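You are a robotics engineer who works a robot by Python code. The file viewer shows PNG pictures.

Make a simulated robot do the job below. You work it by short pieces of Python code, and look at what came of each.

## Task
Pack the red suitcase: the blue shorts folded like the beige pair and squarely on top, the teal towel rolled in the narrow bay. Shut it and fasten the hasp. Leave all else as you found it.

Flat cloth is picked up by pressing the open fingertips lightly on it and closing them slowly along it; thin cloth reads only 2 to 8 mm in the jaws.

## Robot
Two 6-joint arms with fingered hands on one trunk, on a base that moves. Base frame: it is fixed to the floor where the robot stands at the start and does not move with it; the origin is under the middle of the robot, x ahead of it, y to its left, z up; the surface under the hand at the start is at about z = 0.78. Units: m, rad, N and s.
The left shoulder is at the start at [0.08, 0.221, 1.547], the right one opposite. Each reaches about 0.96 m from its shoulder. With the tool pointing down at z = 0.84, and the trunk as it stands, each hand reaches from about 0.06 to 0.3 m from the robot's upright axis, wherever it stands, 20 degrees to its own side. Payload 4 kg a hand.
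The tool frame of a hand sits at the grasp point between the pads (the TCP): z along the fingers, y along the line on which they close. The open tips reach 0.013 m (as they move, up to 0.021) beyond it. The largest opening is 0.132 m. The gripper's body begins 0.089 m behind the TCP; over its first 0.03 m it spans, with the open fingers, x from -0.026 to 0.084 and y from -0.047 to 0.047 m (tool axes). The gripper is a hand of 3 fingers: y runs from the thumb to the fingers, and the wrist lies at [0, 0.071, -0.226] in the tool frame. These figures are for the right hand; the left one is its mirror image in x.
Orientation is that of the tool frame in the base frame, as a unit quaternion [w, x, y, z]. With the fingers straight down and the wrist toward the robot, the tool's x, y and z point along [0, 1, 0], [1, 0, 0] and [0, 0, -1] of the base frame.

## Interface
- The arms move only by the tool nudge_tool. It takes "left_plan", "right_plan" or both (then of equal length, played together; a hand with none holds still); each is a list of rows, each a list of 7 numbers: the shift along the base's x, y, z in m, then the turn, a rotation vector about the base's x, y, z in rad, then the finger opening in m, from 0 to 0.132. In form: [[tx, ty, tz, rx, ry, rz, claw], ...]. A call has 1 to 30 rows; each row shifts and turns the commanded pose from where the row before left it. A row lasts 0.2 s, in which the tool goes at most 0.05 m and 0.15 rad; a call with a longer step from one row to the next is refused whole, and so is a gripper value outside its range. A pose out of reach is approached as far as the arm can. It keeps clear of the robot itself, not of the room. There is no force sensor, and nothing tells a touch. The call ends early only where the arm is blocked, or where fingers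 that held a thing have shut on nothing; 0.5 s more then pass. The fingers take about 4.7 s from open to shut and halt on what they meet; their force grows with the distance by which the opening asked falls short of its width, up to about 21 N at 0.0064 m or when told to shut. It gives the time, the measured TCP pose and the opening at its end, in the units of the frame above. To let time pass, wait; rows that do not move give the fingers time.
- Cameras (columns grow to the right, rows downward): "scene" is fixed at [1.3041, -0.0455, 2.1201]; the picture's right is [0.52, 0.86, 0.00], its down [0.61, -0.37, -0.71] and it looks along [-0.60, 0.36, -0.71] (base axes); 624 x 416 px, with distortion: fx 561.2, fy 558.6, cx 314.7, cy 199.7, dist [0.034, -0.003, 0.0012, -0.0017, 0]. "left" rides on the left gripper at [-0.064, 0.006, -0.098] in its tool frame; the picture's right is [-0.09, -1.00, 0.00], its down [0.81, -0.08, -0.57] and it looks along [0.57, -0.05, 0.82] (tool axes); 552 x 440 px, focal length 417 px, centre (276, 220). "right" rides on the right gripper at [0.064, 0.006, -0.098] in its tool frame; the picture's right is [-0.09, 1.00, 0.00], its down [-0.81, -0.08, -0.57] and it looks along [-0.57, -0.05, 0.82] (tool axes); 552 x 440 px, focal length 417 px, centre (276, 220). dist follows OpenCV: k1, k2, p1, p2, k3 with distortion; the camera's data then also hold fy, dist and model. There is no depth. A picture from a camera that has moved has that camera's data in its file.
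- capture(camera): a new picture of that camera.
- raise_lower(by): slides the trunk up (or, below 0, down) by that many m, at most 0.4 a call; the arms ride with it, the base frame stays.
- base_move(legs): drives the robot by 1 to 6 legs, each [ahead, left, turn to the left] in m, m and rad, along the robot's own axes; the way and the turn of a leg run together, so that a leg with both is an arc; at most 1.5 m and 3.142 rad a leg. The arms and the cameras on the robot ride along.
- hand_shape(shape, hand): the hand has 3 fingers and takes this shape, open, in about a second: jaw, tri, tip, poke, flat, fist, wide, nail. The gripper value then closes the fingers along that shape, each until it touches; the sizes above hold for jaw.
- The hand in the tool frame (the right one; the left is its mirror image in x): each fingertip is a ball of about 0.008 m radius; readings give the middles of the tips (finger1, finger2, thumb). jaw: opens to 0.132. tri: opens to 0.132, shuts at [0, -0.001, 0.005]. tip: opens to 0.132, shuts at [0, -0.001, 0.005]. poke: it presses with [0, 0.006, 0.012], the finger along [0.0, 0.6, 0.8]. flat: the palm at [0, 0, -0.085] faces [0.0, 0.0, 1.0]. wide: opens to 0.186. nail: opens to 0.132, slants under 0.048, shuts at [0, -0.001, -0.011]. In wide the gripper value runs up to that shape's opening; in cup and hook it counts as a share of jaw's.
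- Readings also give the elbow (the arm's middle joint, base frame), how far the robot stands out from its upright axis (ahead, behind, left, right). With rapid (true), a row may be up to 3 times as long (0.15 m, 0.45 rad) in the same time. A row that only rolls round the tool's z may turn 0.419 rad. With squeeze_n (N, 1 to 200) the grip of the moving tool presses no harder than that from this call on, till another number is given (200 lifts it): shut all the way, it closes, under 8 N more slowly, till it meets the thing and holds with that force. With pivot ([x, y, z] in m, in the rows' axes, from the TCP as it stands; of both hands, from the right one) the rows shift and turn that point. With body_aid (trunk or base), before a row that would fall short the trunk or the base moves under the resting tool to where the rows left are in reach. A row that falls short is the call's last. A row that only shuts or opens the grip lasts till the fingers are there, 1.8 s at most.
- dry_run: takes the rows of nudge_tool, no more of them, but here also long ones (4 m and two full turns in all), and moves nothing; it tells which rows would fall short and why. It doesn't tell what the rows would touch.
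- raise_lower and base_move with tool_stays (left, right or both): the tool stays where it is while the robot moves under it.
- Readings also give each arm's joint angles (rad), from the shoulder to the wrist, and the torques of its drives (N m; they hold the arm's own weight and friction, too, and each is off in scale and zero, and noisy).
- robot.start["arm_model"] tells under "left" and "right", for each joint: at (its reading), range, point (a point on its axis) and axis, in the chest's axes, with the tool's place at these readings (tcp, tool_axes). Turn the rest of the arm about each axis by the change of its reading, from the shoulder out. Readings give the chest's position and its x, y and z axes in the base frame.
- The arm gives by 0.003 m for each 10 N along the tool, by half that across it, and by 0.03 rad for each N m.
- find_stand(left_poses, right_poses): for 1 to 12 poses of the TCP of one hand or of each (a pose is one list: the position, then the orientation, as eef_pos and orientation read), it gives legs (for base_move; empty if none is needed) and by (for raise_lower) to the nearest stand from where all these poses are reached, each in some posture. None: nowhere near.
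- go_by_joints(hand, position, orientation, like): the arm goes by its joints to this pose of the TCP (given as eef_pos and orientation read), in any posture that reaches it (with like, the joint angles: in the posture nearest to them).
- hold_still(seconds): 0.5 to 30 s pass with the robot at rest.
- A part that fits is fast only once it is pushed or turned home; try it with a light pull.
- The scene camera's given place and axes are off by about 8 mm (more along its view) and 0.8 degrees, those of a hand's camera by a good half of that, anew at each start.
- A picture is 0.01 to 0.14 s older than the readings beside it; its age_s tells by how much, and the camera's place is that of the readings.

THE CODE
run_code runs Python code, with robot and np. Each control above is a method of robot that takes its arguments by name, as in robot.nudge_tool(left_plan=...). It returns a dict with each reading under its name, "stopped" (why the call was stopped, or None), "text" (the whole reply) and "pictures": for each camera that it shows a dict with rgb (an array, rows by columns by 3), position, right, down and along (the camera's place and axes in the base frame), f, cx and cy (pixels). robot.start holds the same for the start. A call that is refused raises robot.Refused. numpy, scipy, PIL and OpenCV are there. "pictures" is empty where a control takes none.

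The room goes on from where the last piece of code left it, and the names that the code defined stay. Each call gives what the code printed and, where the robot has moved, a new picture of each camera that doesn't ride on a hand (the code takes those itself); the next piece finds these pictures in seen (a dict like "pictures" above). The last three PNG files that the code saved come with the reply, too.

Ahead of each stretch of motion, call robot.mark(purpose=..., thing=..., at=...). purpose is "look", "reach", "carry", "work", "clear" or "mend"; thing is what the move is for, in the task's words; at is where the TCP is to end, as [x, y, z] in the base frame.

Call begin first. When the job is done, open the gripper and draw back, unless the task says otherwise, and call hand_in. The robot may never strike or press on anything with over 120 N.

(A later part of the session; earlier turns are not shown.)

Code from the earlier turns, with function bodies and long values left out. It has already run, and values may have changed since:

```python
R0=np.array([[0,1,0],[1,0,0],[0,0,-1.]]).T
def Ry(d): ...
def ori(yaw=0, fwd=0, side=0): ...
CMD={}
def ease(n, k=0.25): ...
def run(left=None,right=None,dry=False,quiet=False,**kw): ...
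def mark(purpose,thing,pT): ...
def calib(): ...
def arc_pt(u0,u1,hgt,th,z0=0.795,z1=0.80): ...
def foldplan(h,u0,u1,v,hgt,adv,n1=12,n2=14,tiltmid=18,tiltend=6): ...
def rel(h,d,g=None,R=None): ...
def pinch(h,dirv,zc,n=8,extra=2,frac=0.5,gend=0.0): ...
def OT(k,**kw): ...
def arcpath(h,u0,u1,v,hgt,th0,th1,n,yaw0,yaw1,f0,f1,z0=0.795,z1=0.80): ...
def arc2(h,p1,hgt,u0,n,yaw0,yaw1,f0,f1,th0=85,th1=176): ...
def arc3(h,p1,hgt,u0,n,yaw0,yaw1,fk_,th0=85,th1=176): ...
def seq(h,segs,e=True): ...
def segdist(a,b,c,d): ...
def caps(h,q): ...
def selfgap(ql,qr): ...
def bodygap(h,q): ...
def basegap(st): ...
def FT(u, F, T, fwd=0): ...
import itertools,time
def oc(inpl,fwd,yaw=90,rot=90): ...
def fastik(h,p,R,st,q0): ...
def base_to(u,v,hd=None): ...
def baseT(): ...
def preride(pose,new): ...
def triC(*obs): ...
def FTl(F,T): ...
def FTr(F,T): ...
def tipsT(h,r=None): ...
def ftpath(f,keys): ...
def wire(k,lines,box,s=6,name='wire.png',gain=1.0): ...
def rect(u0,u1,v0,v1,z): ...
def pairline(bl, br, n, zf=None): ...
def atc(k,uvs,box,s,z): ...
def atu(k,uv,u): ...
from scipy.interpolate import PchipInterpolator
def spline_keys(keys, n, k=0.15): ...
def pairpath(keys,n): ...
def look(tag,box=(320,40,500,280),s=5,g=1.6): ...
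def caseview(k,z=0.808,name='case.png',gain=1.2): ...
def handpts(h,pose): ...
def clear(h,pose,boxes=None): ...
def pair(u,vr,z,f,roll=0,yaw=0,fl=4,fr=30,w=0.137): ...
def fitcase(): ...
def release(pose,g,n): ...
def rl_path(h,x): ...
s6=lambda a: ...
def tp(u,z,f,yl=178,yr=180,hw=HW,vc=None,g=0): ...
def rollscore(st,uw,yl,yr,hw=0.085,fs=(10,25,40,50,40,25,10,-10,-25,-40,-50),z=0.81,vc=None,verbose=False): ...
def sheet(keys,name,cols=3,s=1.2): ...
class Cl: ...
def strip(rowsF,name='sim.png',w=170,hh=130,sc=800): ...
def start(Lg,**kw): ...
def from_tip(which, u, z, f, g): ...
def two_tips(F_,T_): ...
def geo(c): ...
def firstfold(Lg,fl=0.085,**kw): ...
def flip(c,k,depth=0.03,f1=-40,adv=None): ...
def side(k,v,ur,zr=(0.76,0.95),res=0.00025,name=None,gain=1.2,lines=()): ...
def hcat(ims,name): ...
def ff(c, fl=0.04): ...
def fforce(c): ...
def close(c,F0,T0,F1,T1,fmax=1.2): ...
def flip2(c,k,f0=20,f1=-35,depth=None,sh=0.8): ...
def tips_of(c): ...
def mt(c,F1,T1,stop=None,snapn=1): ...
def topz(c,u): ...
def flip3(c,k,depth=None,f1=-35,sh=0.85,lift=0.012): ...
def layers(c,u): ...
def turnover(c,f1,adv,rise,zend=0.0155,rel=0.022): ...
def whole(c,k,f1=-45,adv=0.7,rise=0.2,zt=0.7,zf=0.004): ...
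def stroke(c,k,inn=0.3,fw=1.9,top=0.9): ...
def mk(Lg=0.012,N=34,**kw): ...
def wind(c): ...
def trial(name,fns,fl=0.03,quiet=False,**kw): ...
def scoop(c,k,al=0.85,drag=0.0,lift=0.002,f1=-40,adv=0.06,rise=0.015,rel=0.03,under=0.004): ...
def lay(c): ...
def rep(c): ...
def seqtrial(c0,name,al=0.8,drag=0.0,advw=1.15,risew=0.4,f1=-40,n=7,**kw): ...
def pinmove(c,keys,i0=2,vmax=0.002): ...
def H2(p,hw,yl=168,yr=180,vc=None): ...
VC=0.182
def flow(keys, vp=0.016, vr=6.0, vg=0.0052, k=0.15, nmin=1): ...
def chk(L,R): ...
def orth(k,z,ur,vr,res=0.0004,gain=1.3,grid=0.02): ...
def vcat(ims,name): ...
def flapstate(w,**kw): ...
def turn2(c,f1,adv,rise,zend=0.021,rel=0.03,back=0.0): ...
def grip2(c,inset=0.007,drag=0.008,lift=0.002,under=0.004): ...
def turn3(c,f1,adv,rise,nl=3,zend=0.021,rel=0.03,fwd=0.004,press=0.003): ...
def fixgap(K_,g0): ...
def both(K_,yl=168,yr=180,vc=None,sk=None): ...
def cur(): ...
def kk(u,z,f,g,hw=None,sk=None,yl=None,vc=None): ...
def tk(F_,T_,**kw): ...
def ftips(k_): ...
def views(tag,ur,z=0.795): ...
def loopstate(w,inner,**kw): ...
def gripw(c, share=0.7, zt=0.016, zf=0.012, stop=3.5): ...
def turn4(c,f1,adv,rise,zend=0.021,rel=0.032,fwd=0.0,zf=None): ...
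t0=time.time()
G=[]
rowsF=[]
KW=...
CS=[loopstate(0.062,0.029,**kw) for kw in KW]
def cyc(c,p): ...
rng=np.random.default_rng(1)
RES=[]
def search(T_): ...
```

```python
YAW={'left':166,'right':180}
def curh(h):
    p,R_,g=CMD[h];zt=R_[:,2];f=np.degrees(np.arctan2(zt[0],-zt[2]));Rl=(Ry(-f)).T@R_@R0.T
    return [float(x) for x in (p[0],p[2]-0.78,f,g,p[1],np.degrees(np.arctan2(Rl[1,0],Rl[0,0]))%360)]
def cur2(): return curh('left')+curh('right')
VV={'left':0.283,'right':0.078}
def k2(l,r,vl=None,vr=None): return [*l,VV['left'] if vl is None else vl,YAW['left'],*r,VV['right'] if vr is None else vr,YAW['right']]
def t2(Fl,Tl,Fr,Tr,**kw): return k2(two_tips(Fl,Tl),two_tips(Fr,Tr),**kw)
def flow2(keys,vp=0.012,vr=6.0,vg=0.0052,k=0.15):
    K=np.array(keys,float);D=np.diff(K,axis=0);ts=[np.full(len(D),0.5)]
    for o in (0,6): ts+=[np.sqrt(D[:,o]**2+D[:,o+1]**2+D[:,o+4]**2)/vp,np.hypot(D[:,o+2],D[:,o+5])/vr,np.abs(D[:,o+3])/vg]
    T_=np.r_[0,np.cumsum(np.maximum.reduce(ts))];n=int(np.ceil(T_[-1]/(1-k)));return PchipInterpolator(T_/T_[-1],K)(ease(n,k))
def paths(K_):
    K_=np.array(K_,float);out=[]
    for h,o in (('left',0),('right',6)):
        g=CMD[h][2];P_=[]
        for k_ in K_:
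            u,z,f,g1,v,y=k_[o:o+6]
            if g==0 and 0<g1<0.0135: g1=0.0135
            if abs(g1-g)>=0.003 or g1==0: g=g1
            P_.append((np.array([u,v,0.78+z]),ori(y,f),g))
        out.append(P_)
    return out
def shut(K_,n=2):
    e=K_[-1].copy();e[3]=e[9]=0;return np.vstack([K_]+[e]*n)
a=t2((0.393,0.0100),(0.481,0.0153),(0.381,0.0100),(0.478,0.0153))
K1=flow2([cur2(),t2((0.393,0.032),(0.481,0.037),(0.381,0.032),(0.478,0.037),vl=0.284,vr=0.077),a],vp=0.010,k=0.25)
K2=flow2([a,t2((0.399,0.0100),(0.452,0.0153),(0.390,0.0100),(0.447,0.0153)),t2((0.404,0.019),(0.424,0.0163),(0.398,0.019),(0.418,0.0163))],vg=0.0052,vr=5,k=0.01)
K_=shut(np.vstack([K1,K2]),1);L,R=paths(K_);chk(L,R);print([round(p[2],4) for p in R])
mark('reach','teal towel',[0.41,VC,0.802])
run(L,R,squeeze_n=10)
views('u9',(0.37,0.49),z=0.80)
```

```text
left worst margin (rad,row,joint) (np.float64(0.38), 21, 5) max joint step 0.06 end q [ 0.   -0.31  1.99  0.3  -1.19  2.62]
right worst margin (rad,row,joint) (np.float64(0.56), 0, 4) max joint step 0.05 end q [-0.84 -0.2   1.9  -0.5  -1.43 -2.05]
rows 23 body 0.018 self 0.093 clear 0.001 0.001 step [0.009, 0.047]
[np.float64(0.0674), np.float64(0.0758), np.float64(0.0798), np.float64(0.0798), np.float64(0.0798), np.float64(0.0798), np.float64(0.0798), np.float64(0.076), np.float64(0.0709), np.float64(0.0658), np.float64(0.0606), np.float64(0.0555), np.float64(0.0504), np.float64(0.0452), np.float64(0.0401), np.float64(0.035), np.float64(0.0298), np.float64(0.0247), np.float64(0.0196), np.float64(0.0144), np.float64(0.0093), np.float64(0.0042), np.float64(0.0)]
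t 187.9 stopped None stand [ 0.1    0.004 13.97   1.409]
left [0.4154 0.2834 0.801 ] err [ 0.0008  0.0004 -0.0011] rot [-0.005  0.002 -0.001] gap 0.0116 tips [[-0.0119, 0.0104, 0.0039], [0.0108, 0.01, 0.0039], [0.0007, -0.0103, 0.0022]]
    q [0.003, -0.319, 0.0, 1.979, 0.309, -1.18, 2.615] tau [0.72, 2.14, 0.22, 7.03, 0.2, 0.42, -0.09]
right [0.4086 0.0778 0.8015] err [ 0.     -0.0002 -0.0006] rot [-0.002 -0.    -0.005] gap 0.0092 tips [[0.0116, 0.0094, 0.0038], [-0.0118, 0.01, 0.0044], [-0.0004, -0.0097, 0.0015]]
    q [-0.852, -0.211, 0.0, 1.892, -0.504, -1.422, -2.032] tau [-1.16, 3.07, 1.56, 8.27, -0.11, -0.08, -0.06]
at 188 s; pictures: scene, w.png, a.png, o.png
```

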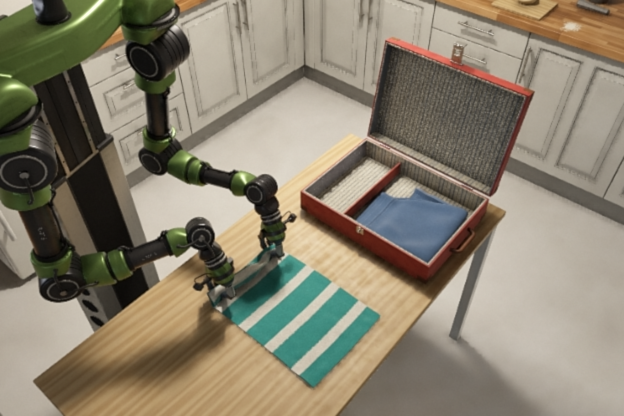

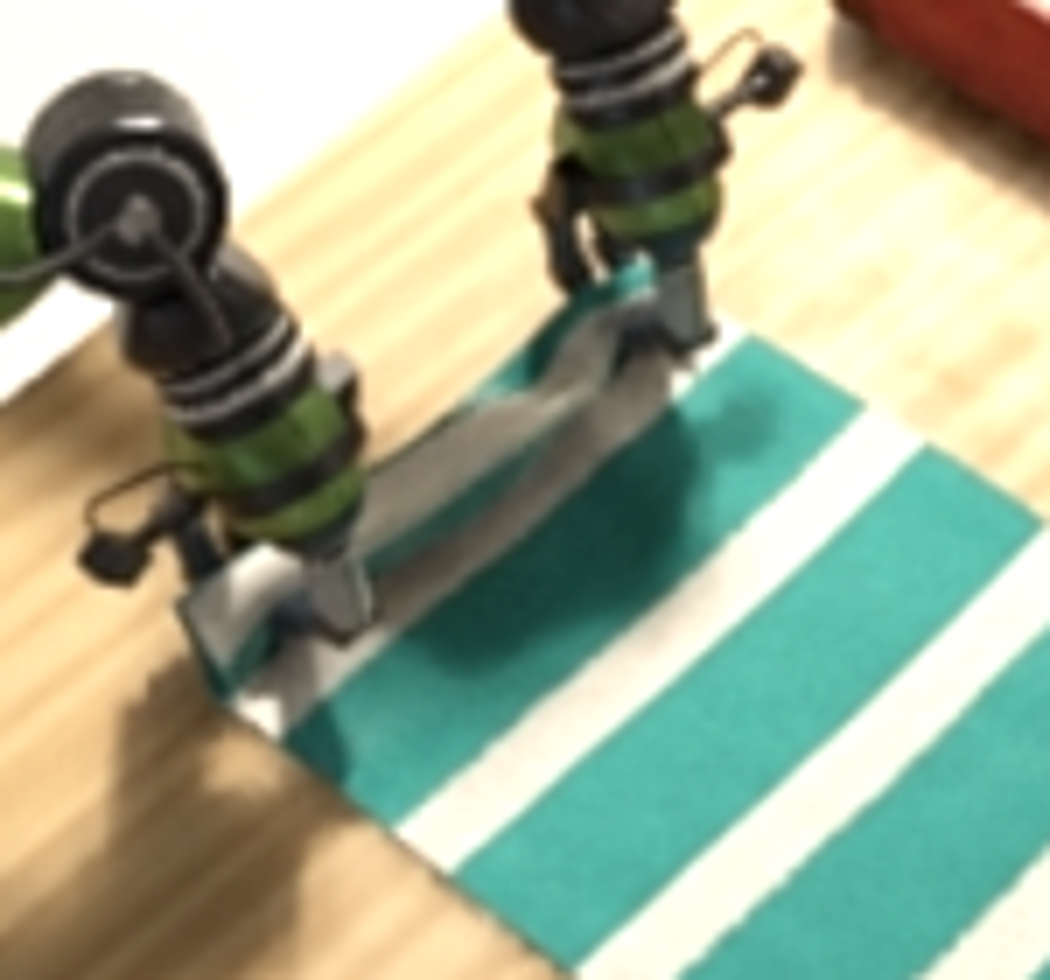

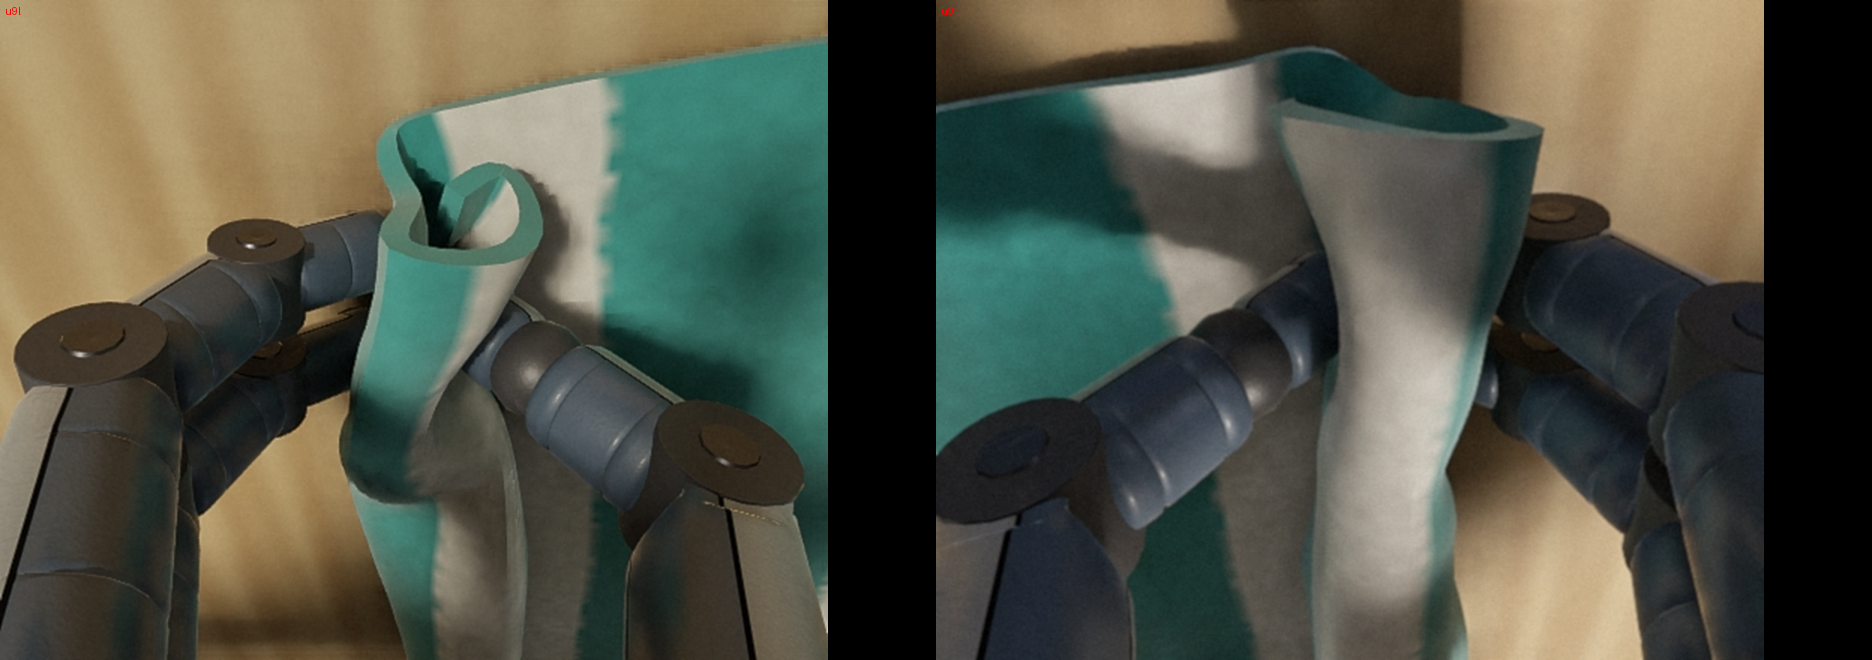

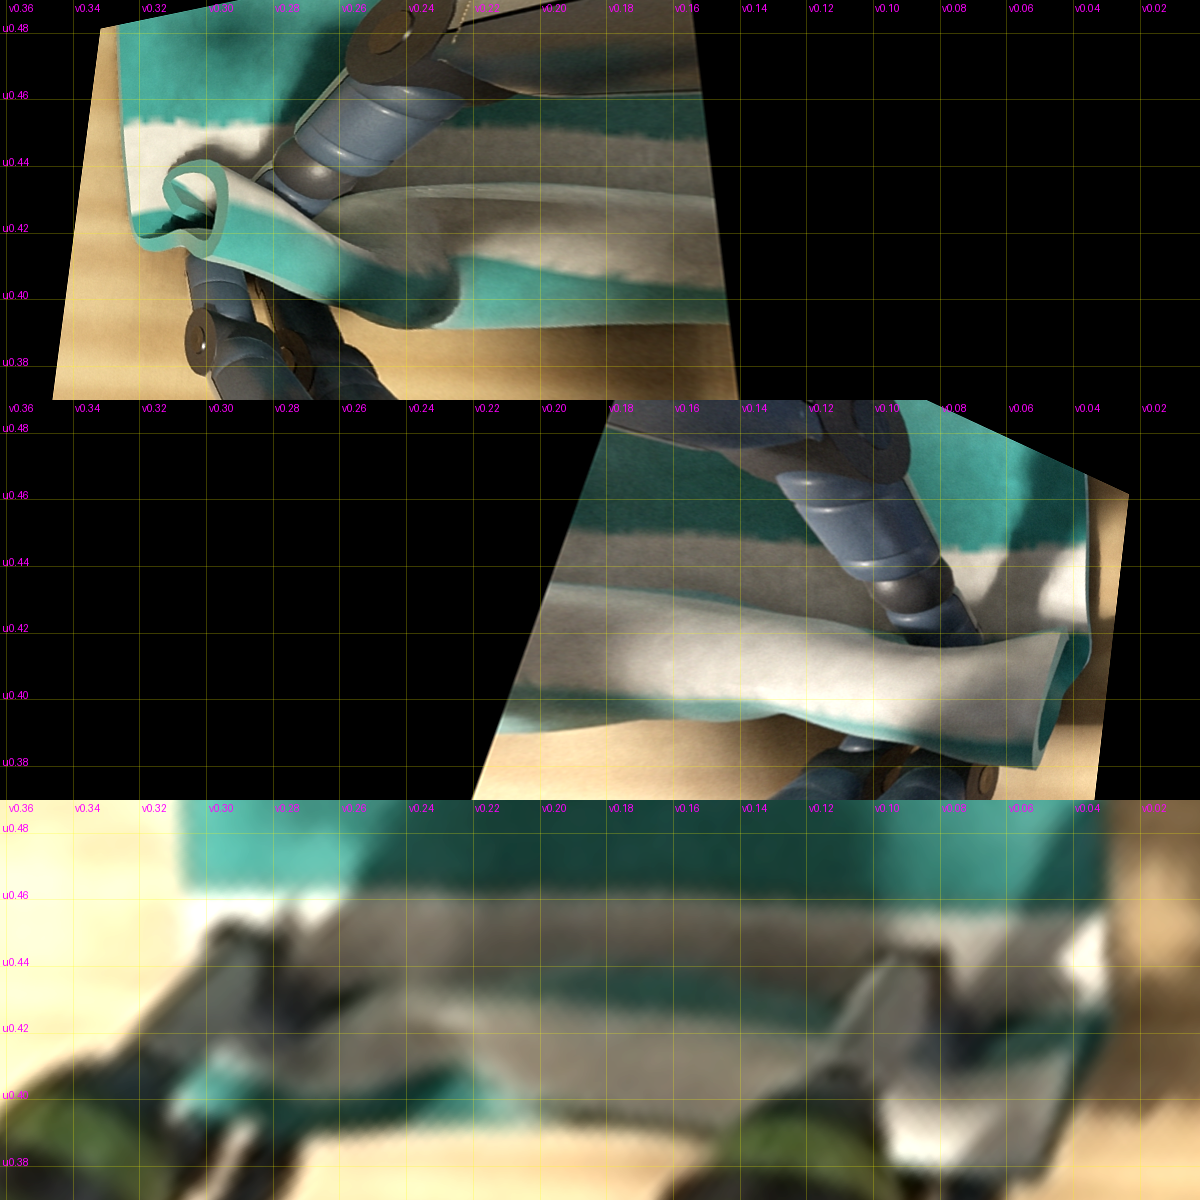

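```python
def turnkeys(adv,rise,f1,zend,gs,advr=None):
    ks=[cur2()];a={h:curh(h) for h in ('left','right')};e={}
    for h,g,d in (('left',gs[0],adv),('right',gs[1],adv if advr is None else advr)):
        T0=ftips((*a[h][:3],g))[1];e[h]=from_tip('t',T0[0]+d,zend,f1,g)
    for s in (0.25,0.5,0.75,1):
        ks.append(k2(*[(a[h][0]+(e[h][0]-a[h][0])*s,a[h][1]+(e[h][1]-a[h][1])*s+rise*np.sin(np.pi*s),a[h][2]+(f1-a[h][2])*s,0) for h in ('left','right')]))
    return ks
K_=flow2(turnkeys(0.034,0.006,-38,0.022,(0.0116,0.0092)),vp=0.007,k=0.2);L,R=paths(K_);chk(L,R);print(np.round(K_[-1],4))
mark('work','teal towel',[K_[-1][0],VC,0.78+K_[-1][1]])
run(L,R)
views('v0',(0.39,0.51),z=0.80)
```

```text
left worst margin (rad,row,joint) (np.float64(0.19), 7, 5) max joint step 0.09 end q [-0.09  0.11  1.56  0.16 -1.67  2.82]
right worst margin (rad,row,joint) (np.float64(0.35), 7, 4) max joint step 0.07 end q [-0.48  0.07  1.61 -0.02 -1.66 -2.42]
rows 8 body 0.013 self 0.085 clear 0.009 0.009 step [0.006, 0.079]
[  0.4536   0.034  -38.       0.       0.283  166.       0.4473   0.0333 -38.       0.       0.078  180.    ]
t 190.1 stopped None stand [ 0.101  0.004 13.97   1.409]
left [0.4543 0.2831 0.8132] err [ 0.0007  0.0001 -0.0008] rot [-0.     0.004 -0.002] gap 0.0099 tips [[-0.012, 0.0108, 0.0051], [0.0122, 0.0106, 0.0039], [0.0006, -0.0098, 0.0023]]
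    q [-0.094, 0.103, 0.0, 1.56, 0.157, -1.667, 2.815] tau [-0.95, 10.75, 0.06, 6.51, -0.12, -0.15, 0.02]
right [0.4465 0.0777 0.8127] err [-0.0008 -0.0003 -0.0006] rot [-0.002 -0.008 -0.003] gap 0.0073 tips [[0.0116, 0.0094, 0.0038], [-0.0123, 0.0109, 0.0047], [0.0, -0.009, 0.0021]]
    q [-0.492, 0.051, 0.0, 1.627, -0.03, -1.646, -2.407] tau [-0.84, 8.62, 1.62, 8.05, 0.29, -0.34, -0.1]
at 190 s; pictures: scene, w.png, a.png, o.png
```

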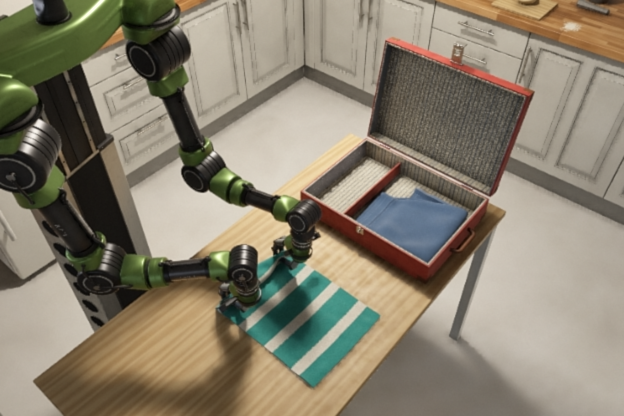

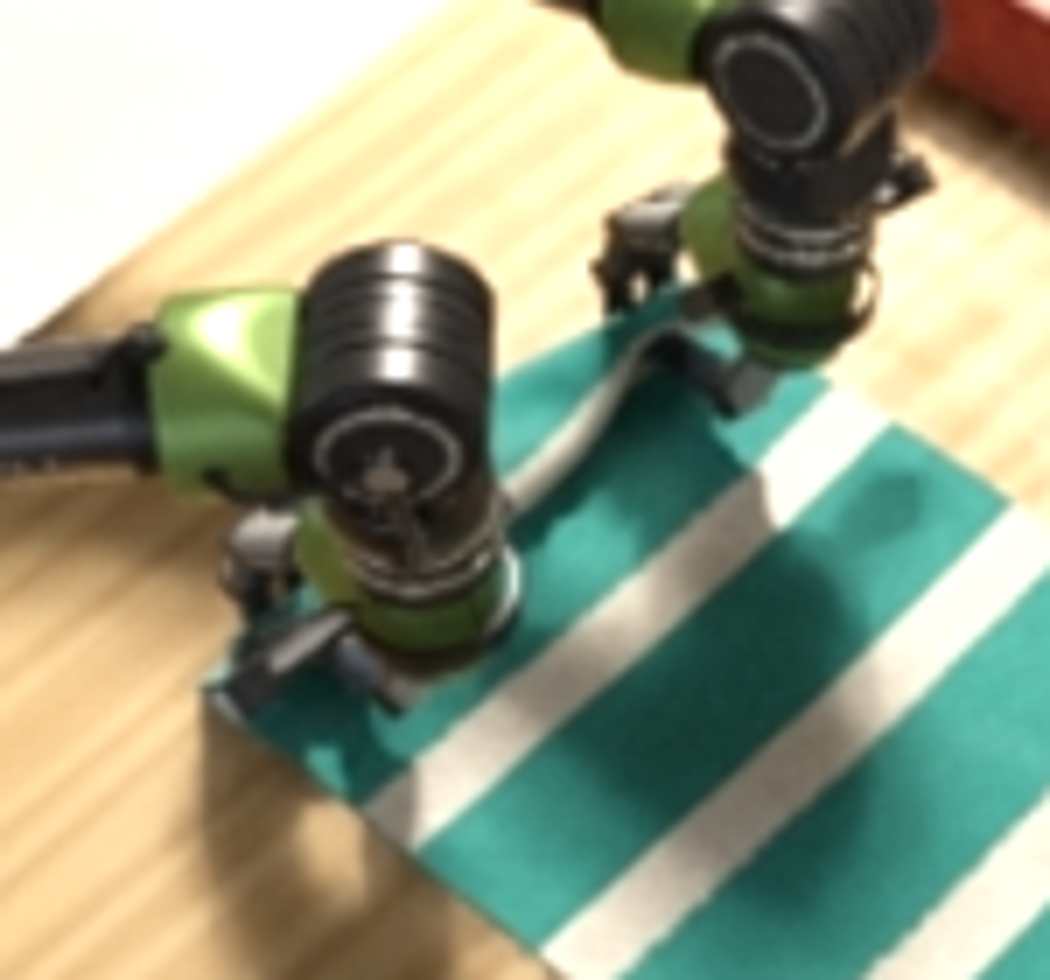

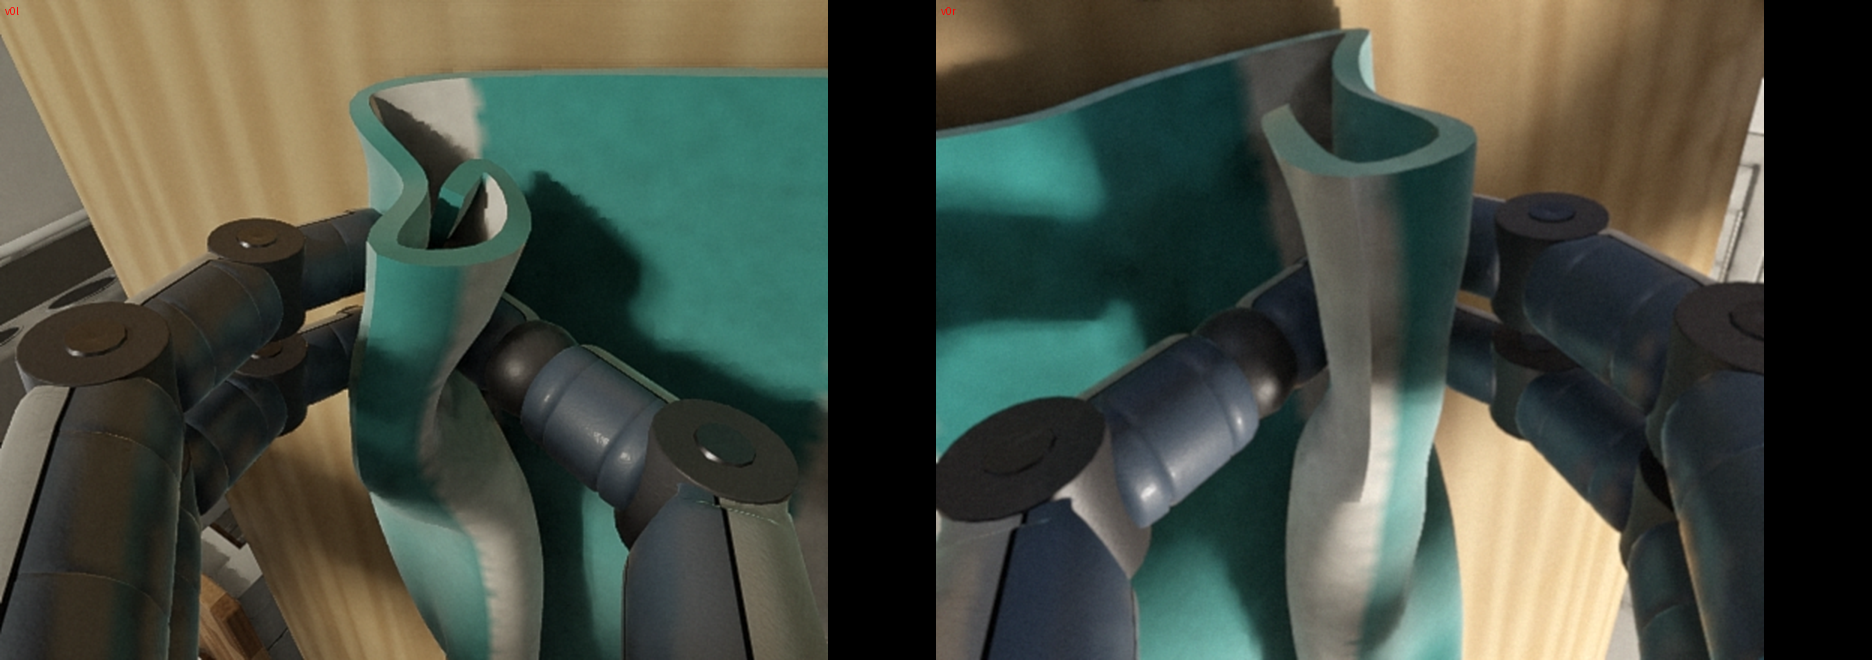

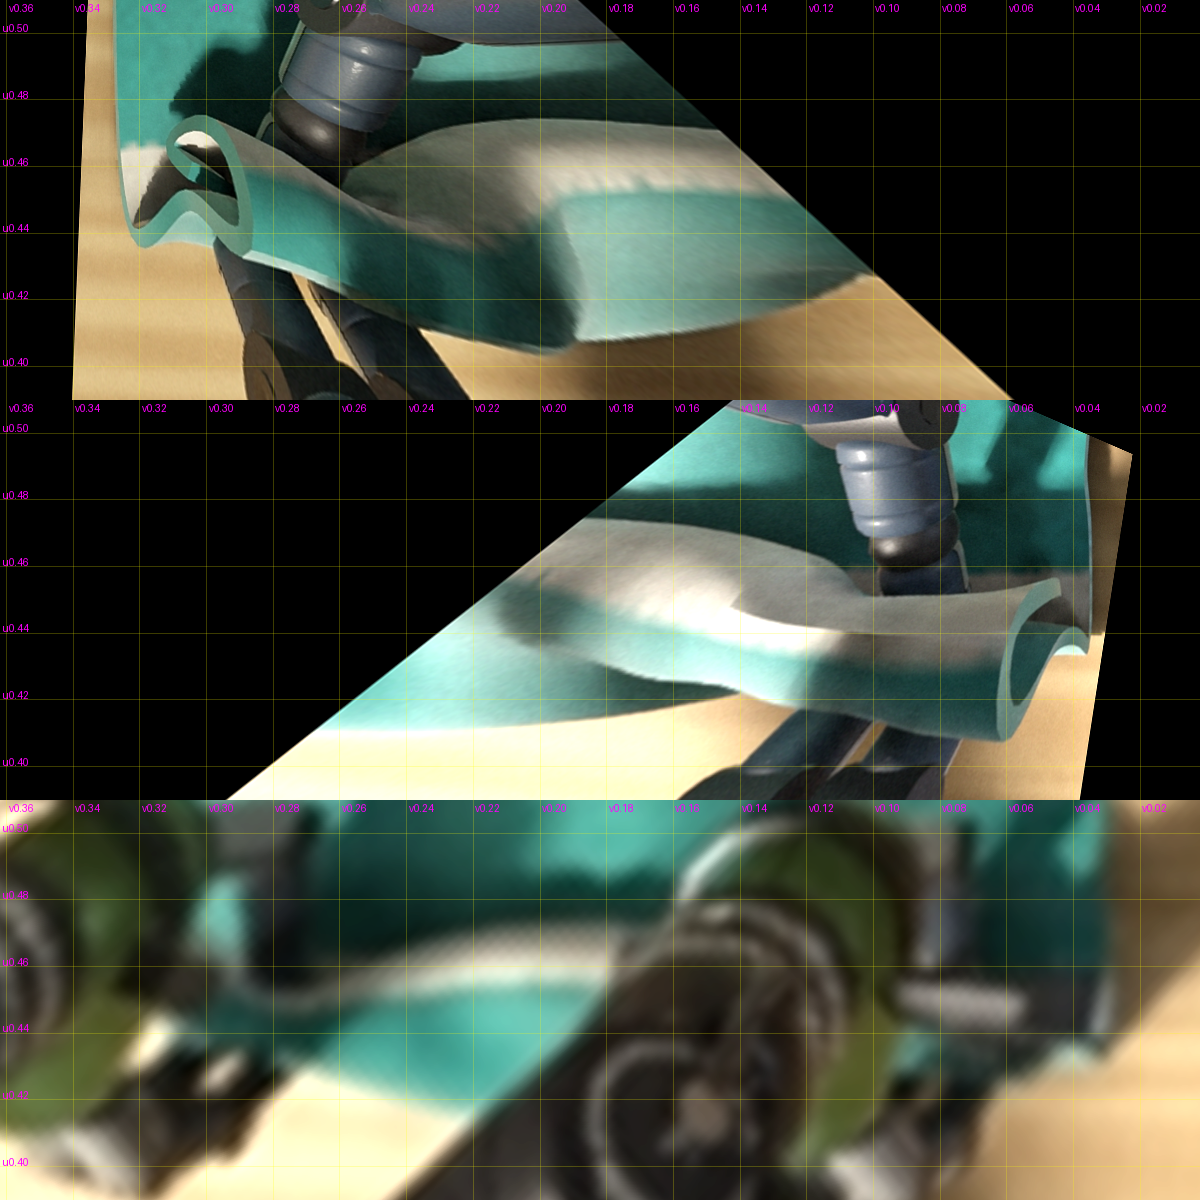

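```python
el=(0.441,0.0325,-38,0);er=(0.426,0.032,-38,0)
K1=flow2([cur2(),k2(el,er)],vp=0.008,k=0.25)
Fl,Tl=ftips((*el[:3],0.011));Fr,Tr=ftips((*er[:3],0.009));print(Fl,Tl,Fr,Tr)
ks=[k2((*el[:3],0.011),(*er[:3],0.0095)),
    t2((Fl[0]+0.004,0.029),(Tl[0]+0.014,0.0205),(Fr[0]+0.005,0.026),(Tr[0]+0.014,0.0205)),
    t2((Fl[0]+0.007,0.026),(0.485,0.020),(Fr[0]+0.008,0.0225),(0.478,0.020)),
    t2((Fl[0]+0.001,0.045),(0.492,0.042),(Fr[0]+0.002,0.045),(0.486,0.042)),
    t2((0.405,0.062),(0.487,0.064),(0.398,0.062),(0.480,0.064),vl=0.275,vr=0.085)]
K_=np.vstack([K1,flow2(ks,vp=0.012,k=0.08)]);L,R=paths(K_);chk(L,R);print([round(float(p[2]),4) for p in R])
mark('work','teal towel',[0.44,VC,0.806])
run(L,R)
views('v1',(0.38,0.50),z=0.80)
```

```text
[0.4276 0.0373] [0.4489 0.0206] [0.4134 0.0361] [0.4331 0.0208]
left worst margin (rad,row,joint) (np.float64(0.19), 2, 5) max joint step 0.08 end q [-0.02 -0.33  2.1   0.33 -1.13  2.64]
right worst margin (rad,row,joint) (np.float64(0.35), 3, 4) max joint step 0.1 end q [-0.87 -0.19  1.99 -0.64 -1.46 -2.06]
rows 22 body 0.012 self 0.078 clear 0.011 0.011 step [0.009, 0.097]
[0.0, 0.0, 0.0, 0.0, 0.0135, 0.0099, 0.0099, 0.0099, 0.0099, 0.0148, 0.0187, 0.024, 0.03, 0.036, 0.0413, 0.0465, 0.0516, 0.0557, 0.0593, 0.0624, 0.0624, 0.066]
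t 195.0 stopped None stand [ 0.099  0.004 13.97   1.409]
left [0.4473 0.2751 0.8461] err [ 0.0014  0.0001 -0.0014] rot [-0.005  0.004 -0.005] gap 0.0627 tips [[-0.0125, 0.0394, 0.0051], [0.0125, 0.0389, 0.0055], [-0.0002, -0.0411, 0.0041]]
    q [-0.024, -0.332, 0.0, 2.094, 0.335, -1.122, 2.628] tau [-0.6, 2.57, 0.16, 7.35, 0.17, 0.7, 0.04]
right [0.4384 0.0841 0.8463] err [-0.0004 -0.0009 -0.0012] rot [-0.001  0.002 -0.004] gap 0.066 tips [[0.0113, 0.0395, 0.0059], [-0.0117, 0.04, 0.0052], [-0.0004, -0.0418, 0.0047]]
    q [-0.88, -0.197, 0.0, 1.984, -0.646, -1.456, -2.047] tau [-1.45, 4.11, 1.84, 8.51, -0.26, -0.06, -0.05]
at 195 s; pictures: scene, w.png, a.png, o.png
```

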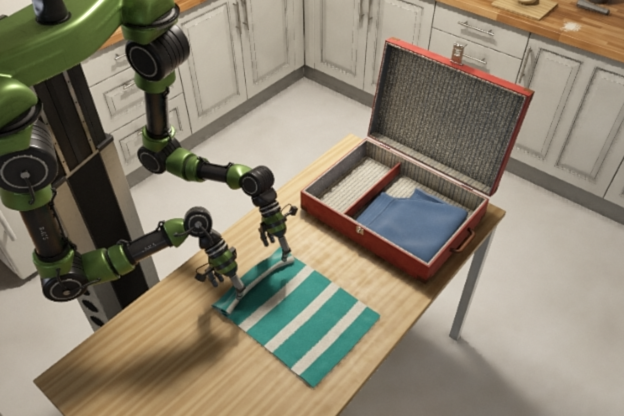

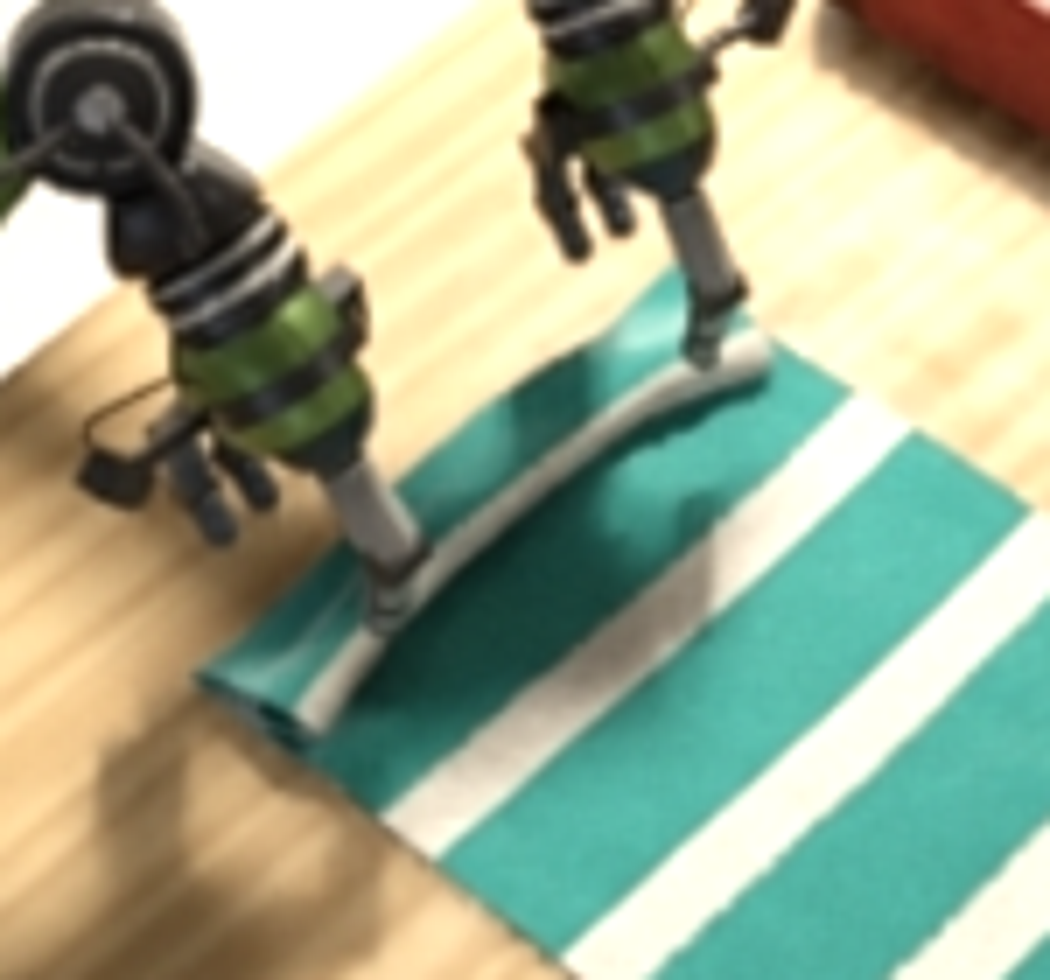

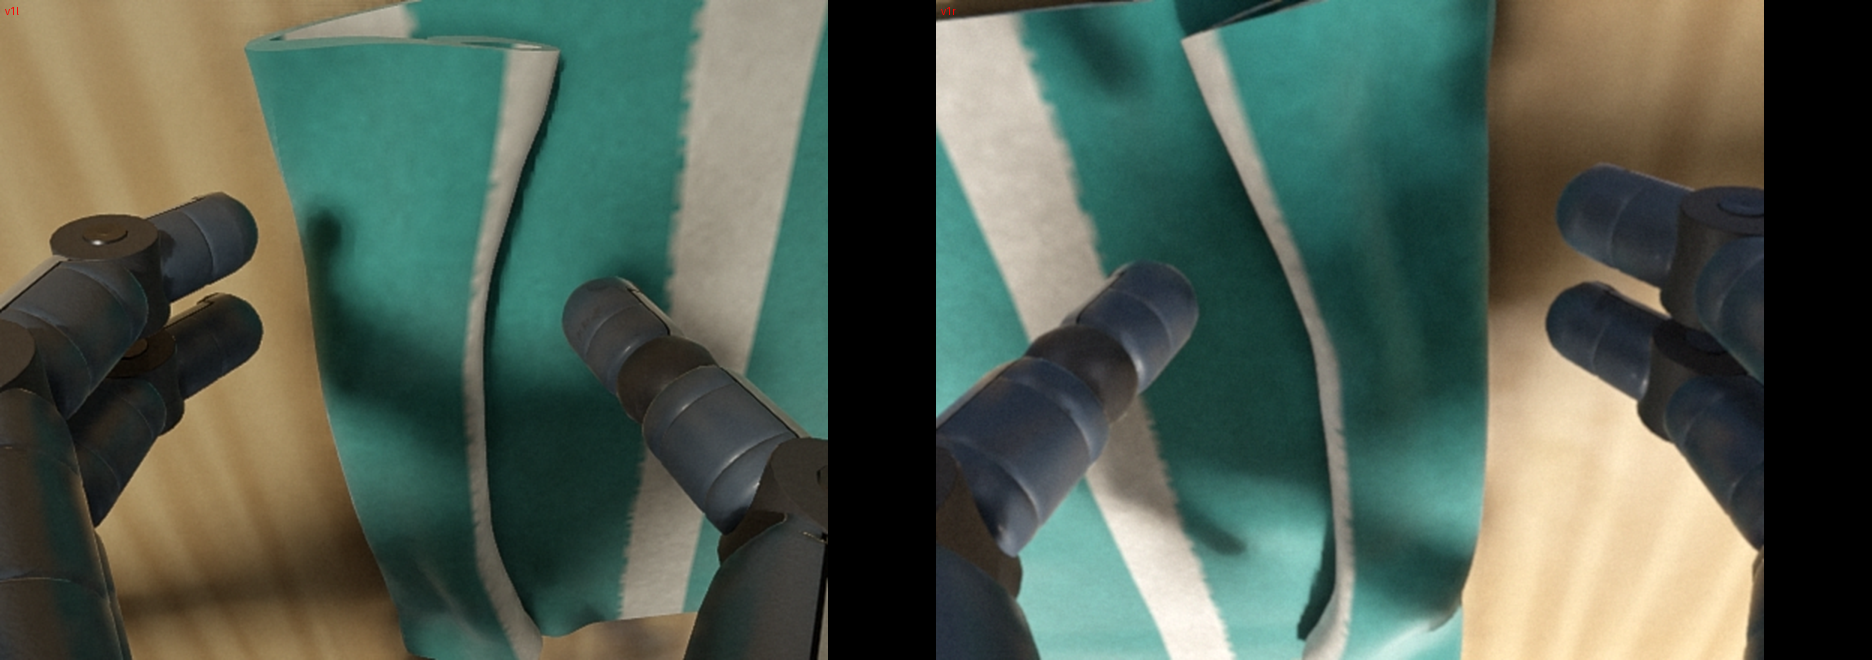

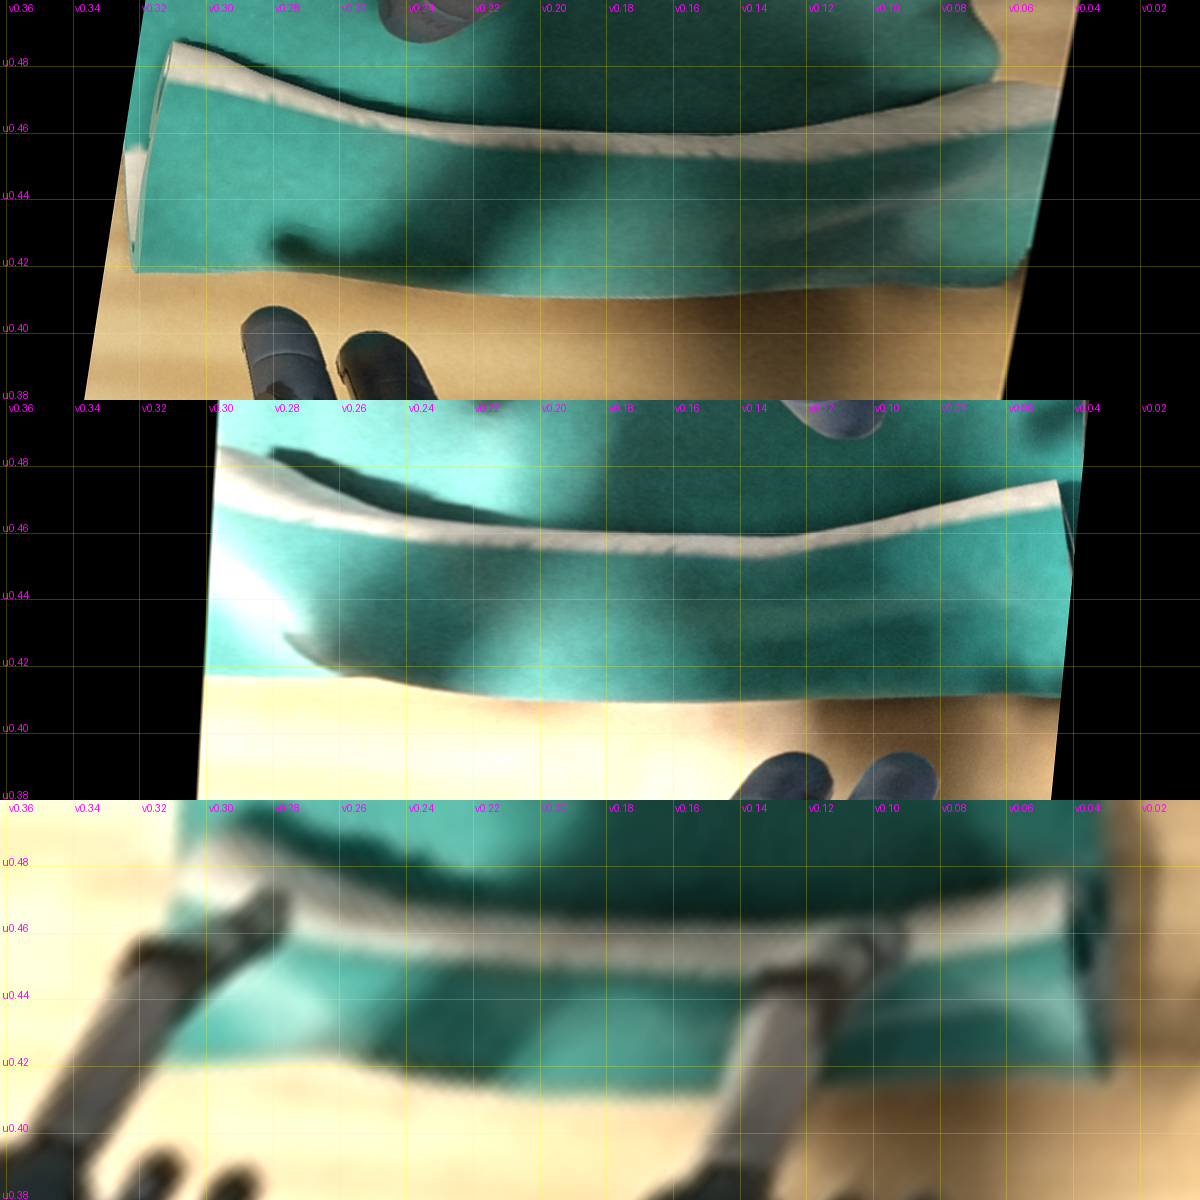

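```python
KW=(dict(N=34,Lg=0.012,t=0.0046,mu_c=0.8,mu_t=0.4,mu_f=1.5),dict(N=41,Lg=0.012,t=0.0046,mu_c=0.6,mu_t=0.5,mu_f=1.5),dict(N=49,Lg=0.012,t=0.0046,mu_c=0.8,mu_t=0.6,mu_f=1.5))
CS=[loopstate(0.059,0.041,**kw) for kw in KW];print([rep(c) for c in CS])
def turn5(c,p):
    u,z,f,g=c.hp;tb=tips_of(c)[1];f1=p['f1'];e=from_tip('t',tb[0]+p['adv'],p['zend'],f1,g);ks=[]
    for s in (0.33,0.66,1): ks.append((u+(e[0]-u)*s,z+(e[1]-z)*s+p['rise']*np.sin(np.pi*s),f+(f1-f)*s,g))
    c.move(ks[:2],snapn=0,vmax=0.002);c.move(ks[2:],vmax=0.002);F0,T0=tips_of(c)
    mt(c,(F0[0]+p['fwd']*0.7,p['zr']+0.001),(T0[0]+0.014+p['fwd']*0.5,p['zend']));mt(c,(F0[0]+p['fwd'],p['zr']),(T0[0]+0.038+p['fwd']*0.5,p['zend']))
    F0,T0=tips_of(c);mt(c,F0+[0,0.03],T0+[0.008,0.035],snapn=0);c.rest(12)
def cyc(c,p): gripw(c,p['share'],p['zt'],p['zf']);turn5(c,p)
RES=[]
def search(T_,gen,thr):
    t0=time.time()
    while time.time()-t0<T_:
        p=gen();o=[]
        for c0 in CS:
            c=c0.copy();cyc(c,p);g=geo(c);o.append((c.turn(),lay(c),g[1]-g[0]))
            if len(o)==1 and o[0][1]<thr: break
        RES.append((np.mean([x[1] for x in o]),p,o))
    RES.sort(key=lambda r:-r[0]);print(len(RES))
    for s,p,o in RES[:10]: print(round(s,2),{k:round(float(v),3) for k,v in p.items()},[(a,round(float(b),2),int(c_*1000)) for a,b,c_ in o])
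U_=rng.uniform
search(170,lambda:dict(share=U_(0.2,0.9),zt=0.0145,zf=U_(0.012,0.026),f1=U_(-40,-20),adv=U_(0.012,0.045),rise=U_(0.0,0.01),zend=0.021,zr=U_(0.023,0.03),fwd=U_(0,0.02)),3.0)
```

```text
['360 n2.86 w56 h12', '360 n2.69 w59 h12', '360 n2.81 w57 h15']
84
3.45 {'share': 0.294, 'zt': 0.015, 'zf': 0.023, 'f1': -27.883, 'adv': 0.019, 'rise': 0.007, 'zend': 0.021, 'zr': 0.024, 'fwd': 0.013} [(360, 3.2, 54), (485, 3.59, 43), (536, 3.57, 48)]
3.43 {'share': 0.296, 'zt': 0.015, 'zf': 0.018, 'f1': -23.184, 'adv': 0.027, 'rise': 0.006, 'zend': 0.021, 'zr': 0.024, 'fwd': 0.006} [(357, 3.21, 54), (490, 3.45, 45), (531, 3.62, 46)]
3.41 {'share': 0.431, 'zt': 0.015, 'zf': 0.014, 'f1': -30.576, 'adv': 0.035, 'rise': 0.003, 'zend': 0.021, 'zr': 0.029, 'fwd': 0.017} [(360, 3.12, 56), (486, 3.5, 44), (533, 3.61, 46)]
3.36 {'share': 0.264, 'zt': 0.015, 'zf': 0.015, 'f1': -20.166, 'adv': 0.036, 'rise': 0.009, 'zend': 0.021, 'zr': 0.023, 'fwd': 0.014} [(360, 3.07, 58), (488, 3.46, 45), (541, 3.56, 49)]
3.34 {'share': 0.291, 'zt': 0.015, 'zf': 0.018, 'f1': -20.258, 'adv': 0.032, 'rise': 0.006, 'zend': 0.021, 'zr': 0.03, 'fwd': 0.018} [(360, 3.05, 58), (487, 3.51, 44), (542, 3.45, 51)]
3.31 {'share': 0.783, 'zt': 0.015, 'zf': 0.017, 'f1': -21.102, 'adv': 0.039, 'rise': 0.01, 'zend': 0.021, 'zr': 0.024, 'fwd': 0.01} [(360, 3.26, 59), (485, 3.58, 43), (543, 3.09, 64)]
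3.3 {'share': 0.512, 'zt': 0.015, 'zf': 0.014, 'f1': -29.132, 'adv': 0.033, 'rise': 0.006, 'zend': 0.021, 'zr': 0.024, 'fwd': 0.012} [(360, 3.2, 54), (485, 3.54, 44), (544, 3.16, 62)]
3.3 {'share': 0.551, 'zt': 0.015, 'zf': 0.015, 'f1': -38.113, 'adv': 0.042, 'rise': 0.008, 'zend': 0.021, 'zr': 0.024, 'fwd': 0.016} [(360, 3.24, 57), (485, 3.63, 42), (540, 3.02, 70)]
3.27 {'share': 0.341, 'zt': 0.015, 'zf': 0.021, 'f1': -23.606, 'adv': 0.043, 'rise': 0.002, 'zend': 0.021, 'zr': 0.029, 'fwd': 0.016} [(348, 3.54, 53), (483, 3.34, 47), (360, 2.94, 59)]
3.27 {'share': 0.524, 'zt': 0.015, 'zf': 0.016, 'f1': -20.68, 'adv': 0.025, 'rise': 0.002, 'zend': 0.021, 'zr': 0.026, 'fwd': 0.014} [(360, 3.01, 59), (485, 3.56, 43), (543, 3.25, 59)]
at 195 s; pictures: none, as the robot has not moved
```

```python
def gripkeys(gl,gr,share,zt=0.0153,zf=0.02,clr=0.012,sp=0.020,zup=0.035):
    A_=[];M_=[];B_=[];Up=[]
    for un,uf in (gl,gr):
        F0=un-clr;T0=uf+clr;d=T0-F0-sp;F1=F0+d*(1-share);T1=T0-d*share
        Up+=[(F0,zup),(T0,zup+0.005)];A_+=[(F0,0.010),(T0,zt)];M_+=[((F0+F1)/2,0.010),((T0+T1)/2,zt)];B_+=[(F1,zf),(T1,zt+0.001)]
    K1=flow2([cur2(),t2(*Up),t2(*A_)],vp=0.010,k=0.25);K2=flow2([t2(*A_),t2(*M_),t2(*B_)],vg=0.0052,vr=5,k=0.01)
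    return shut(np.vstack([K1,K2]),1)
VV.update(left=0.270,right=0.092)
K_=gripkeys((0.418,0.470),(0.412,0.465),0.35);L,R=paths(K_);chk(L,R)
mark('reach','teal towel',[0.45,VC,0.802])
run(L,R,squeeze_n=10)
views('v2',(0.39,0.51),z=0.805)
```

```text
left worst margin (rad,row,joint) (np.float64(0.28), 19, 5) max joint step 0.09 end q [-0.08 -0.19  1.89  0.25 -1.24  2.72]
right worst margin (rad,row,joint) (np.float64(0.56), 0, 4) max joint step 0.08 end q [-0.73 -0.1   1.81 -0.42 -1.41 -2.16]
rows 20 body 0.025 self 0.063 clear 0.001 0.001 step [0.009, 0.071]
t 200.4 stopped None stand [ 0.1    0.004 13.97   1.409]
left [0.4541 0.2699 0.8009] err [ 0.0009 -0.0001 -0.0017] rot [-0.004  0.002 -0.002] gap 0.0142 tips [[-0.0119, 0.0119, 0.004], [0.012, 0.011, 0.0044], [-0.0002, -0.0117, 0.0016]]
    q [-0.08, -0.195, 0.0, 1.881, 0.251, -1.227, 2.719] tau [0.04, 5.16, -0.1, 6.98, 0.04, 0.49, -0.14]
right [0.4478 0.0919 0.8015] err [-0.     -0.0001 -0.0011] rot [-0.004  0.001 -0.002] gap 0.0106 tips [[0.0117, 0.0108, 0.0035], [-0.0127, 0.0113, 0.0042], [-0.0005, -0.0088, 0.002]]
    q [-0.74, -0.108, 0.0, 1.803, -0.433, -1.408, -2.147] tau [-1.12, 4.42, 1.67, 8.43, -0.11, -0.11, -0.05]
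at 200 s; pictures: scene, w.png, a.png, o.png
```

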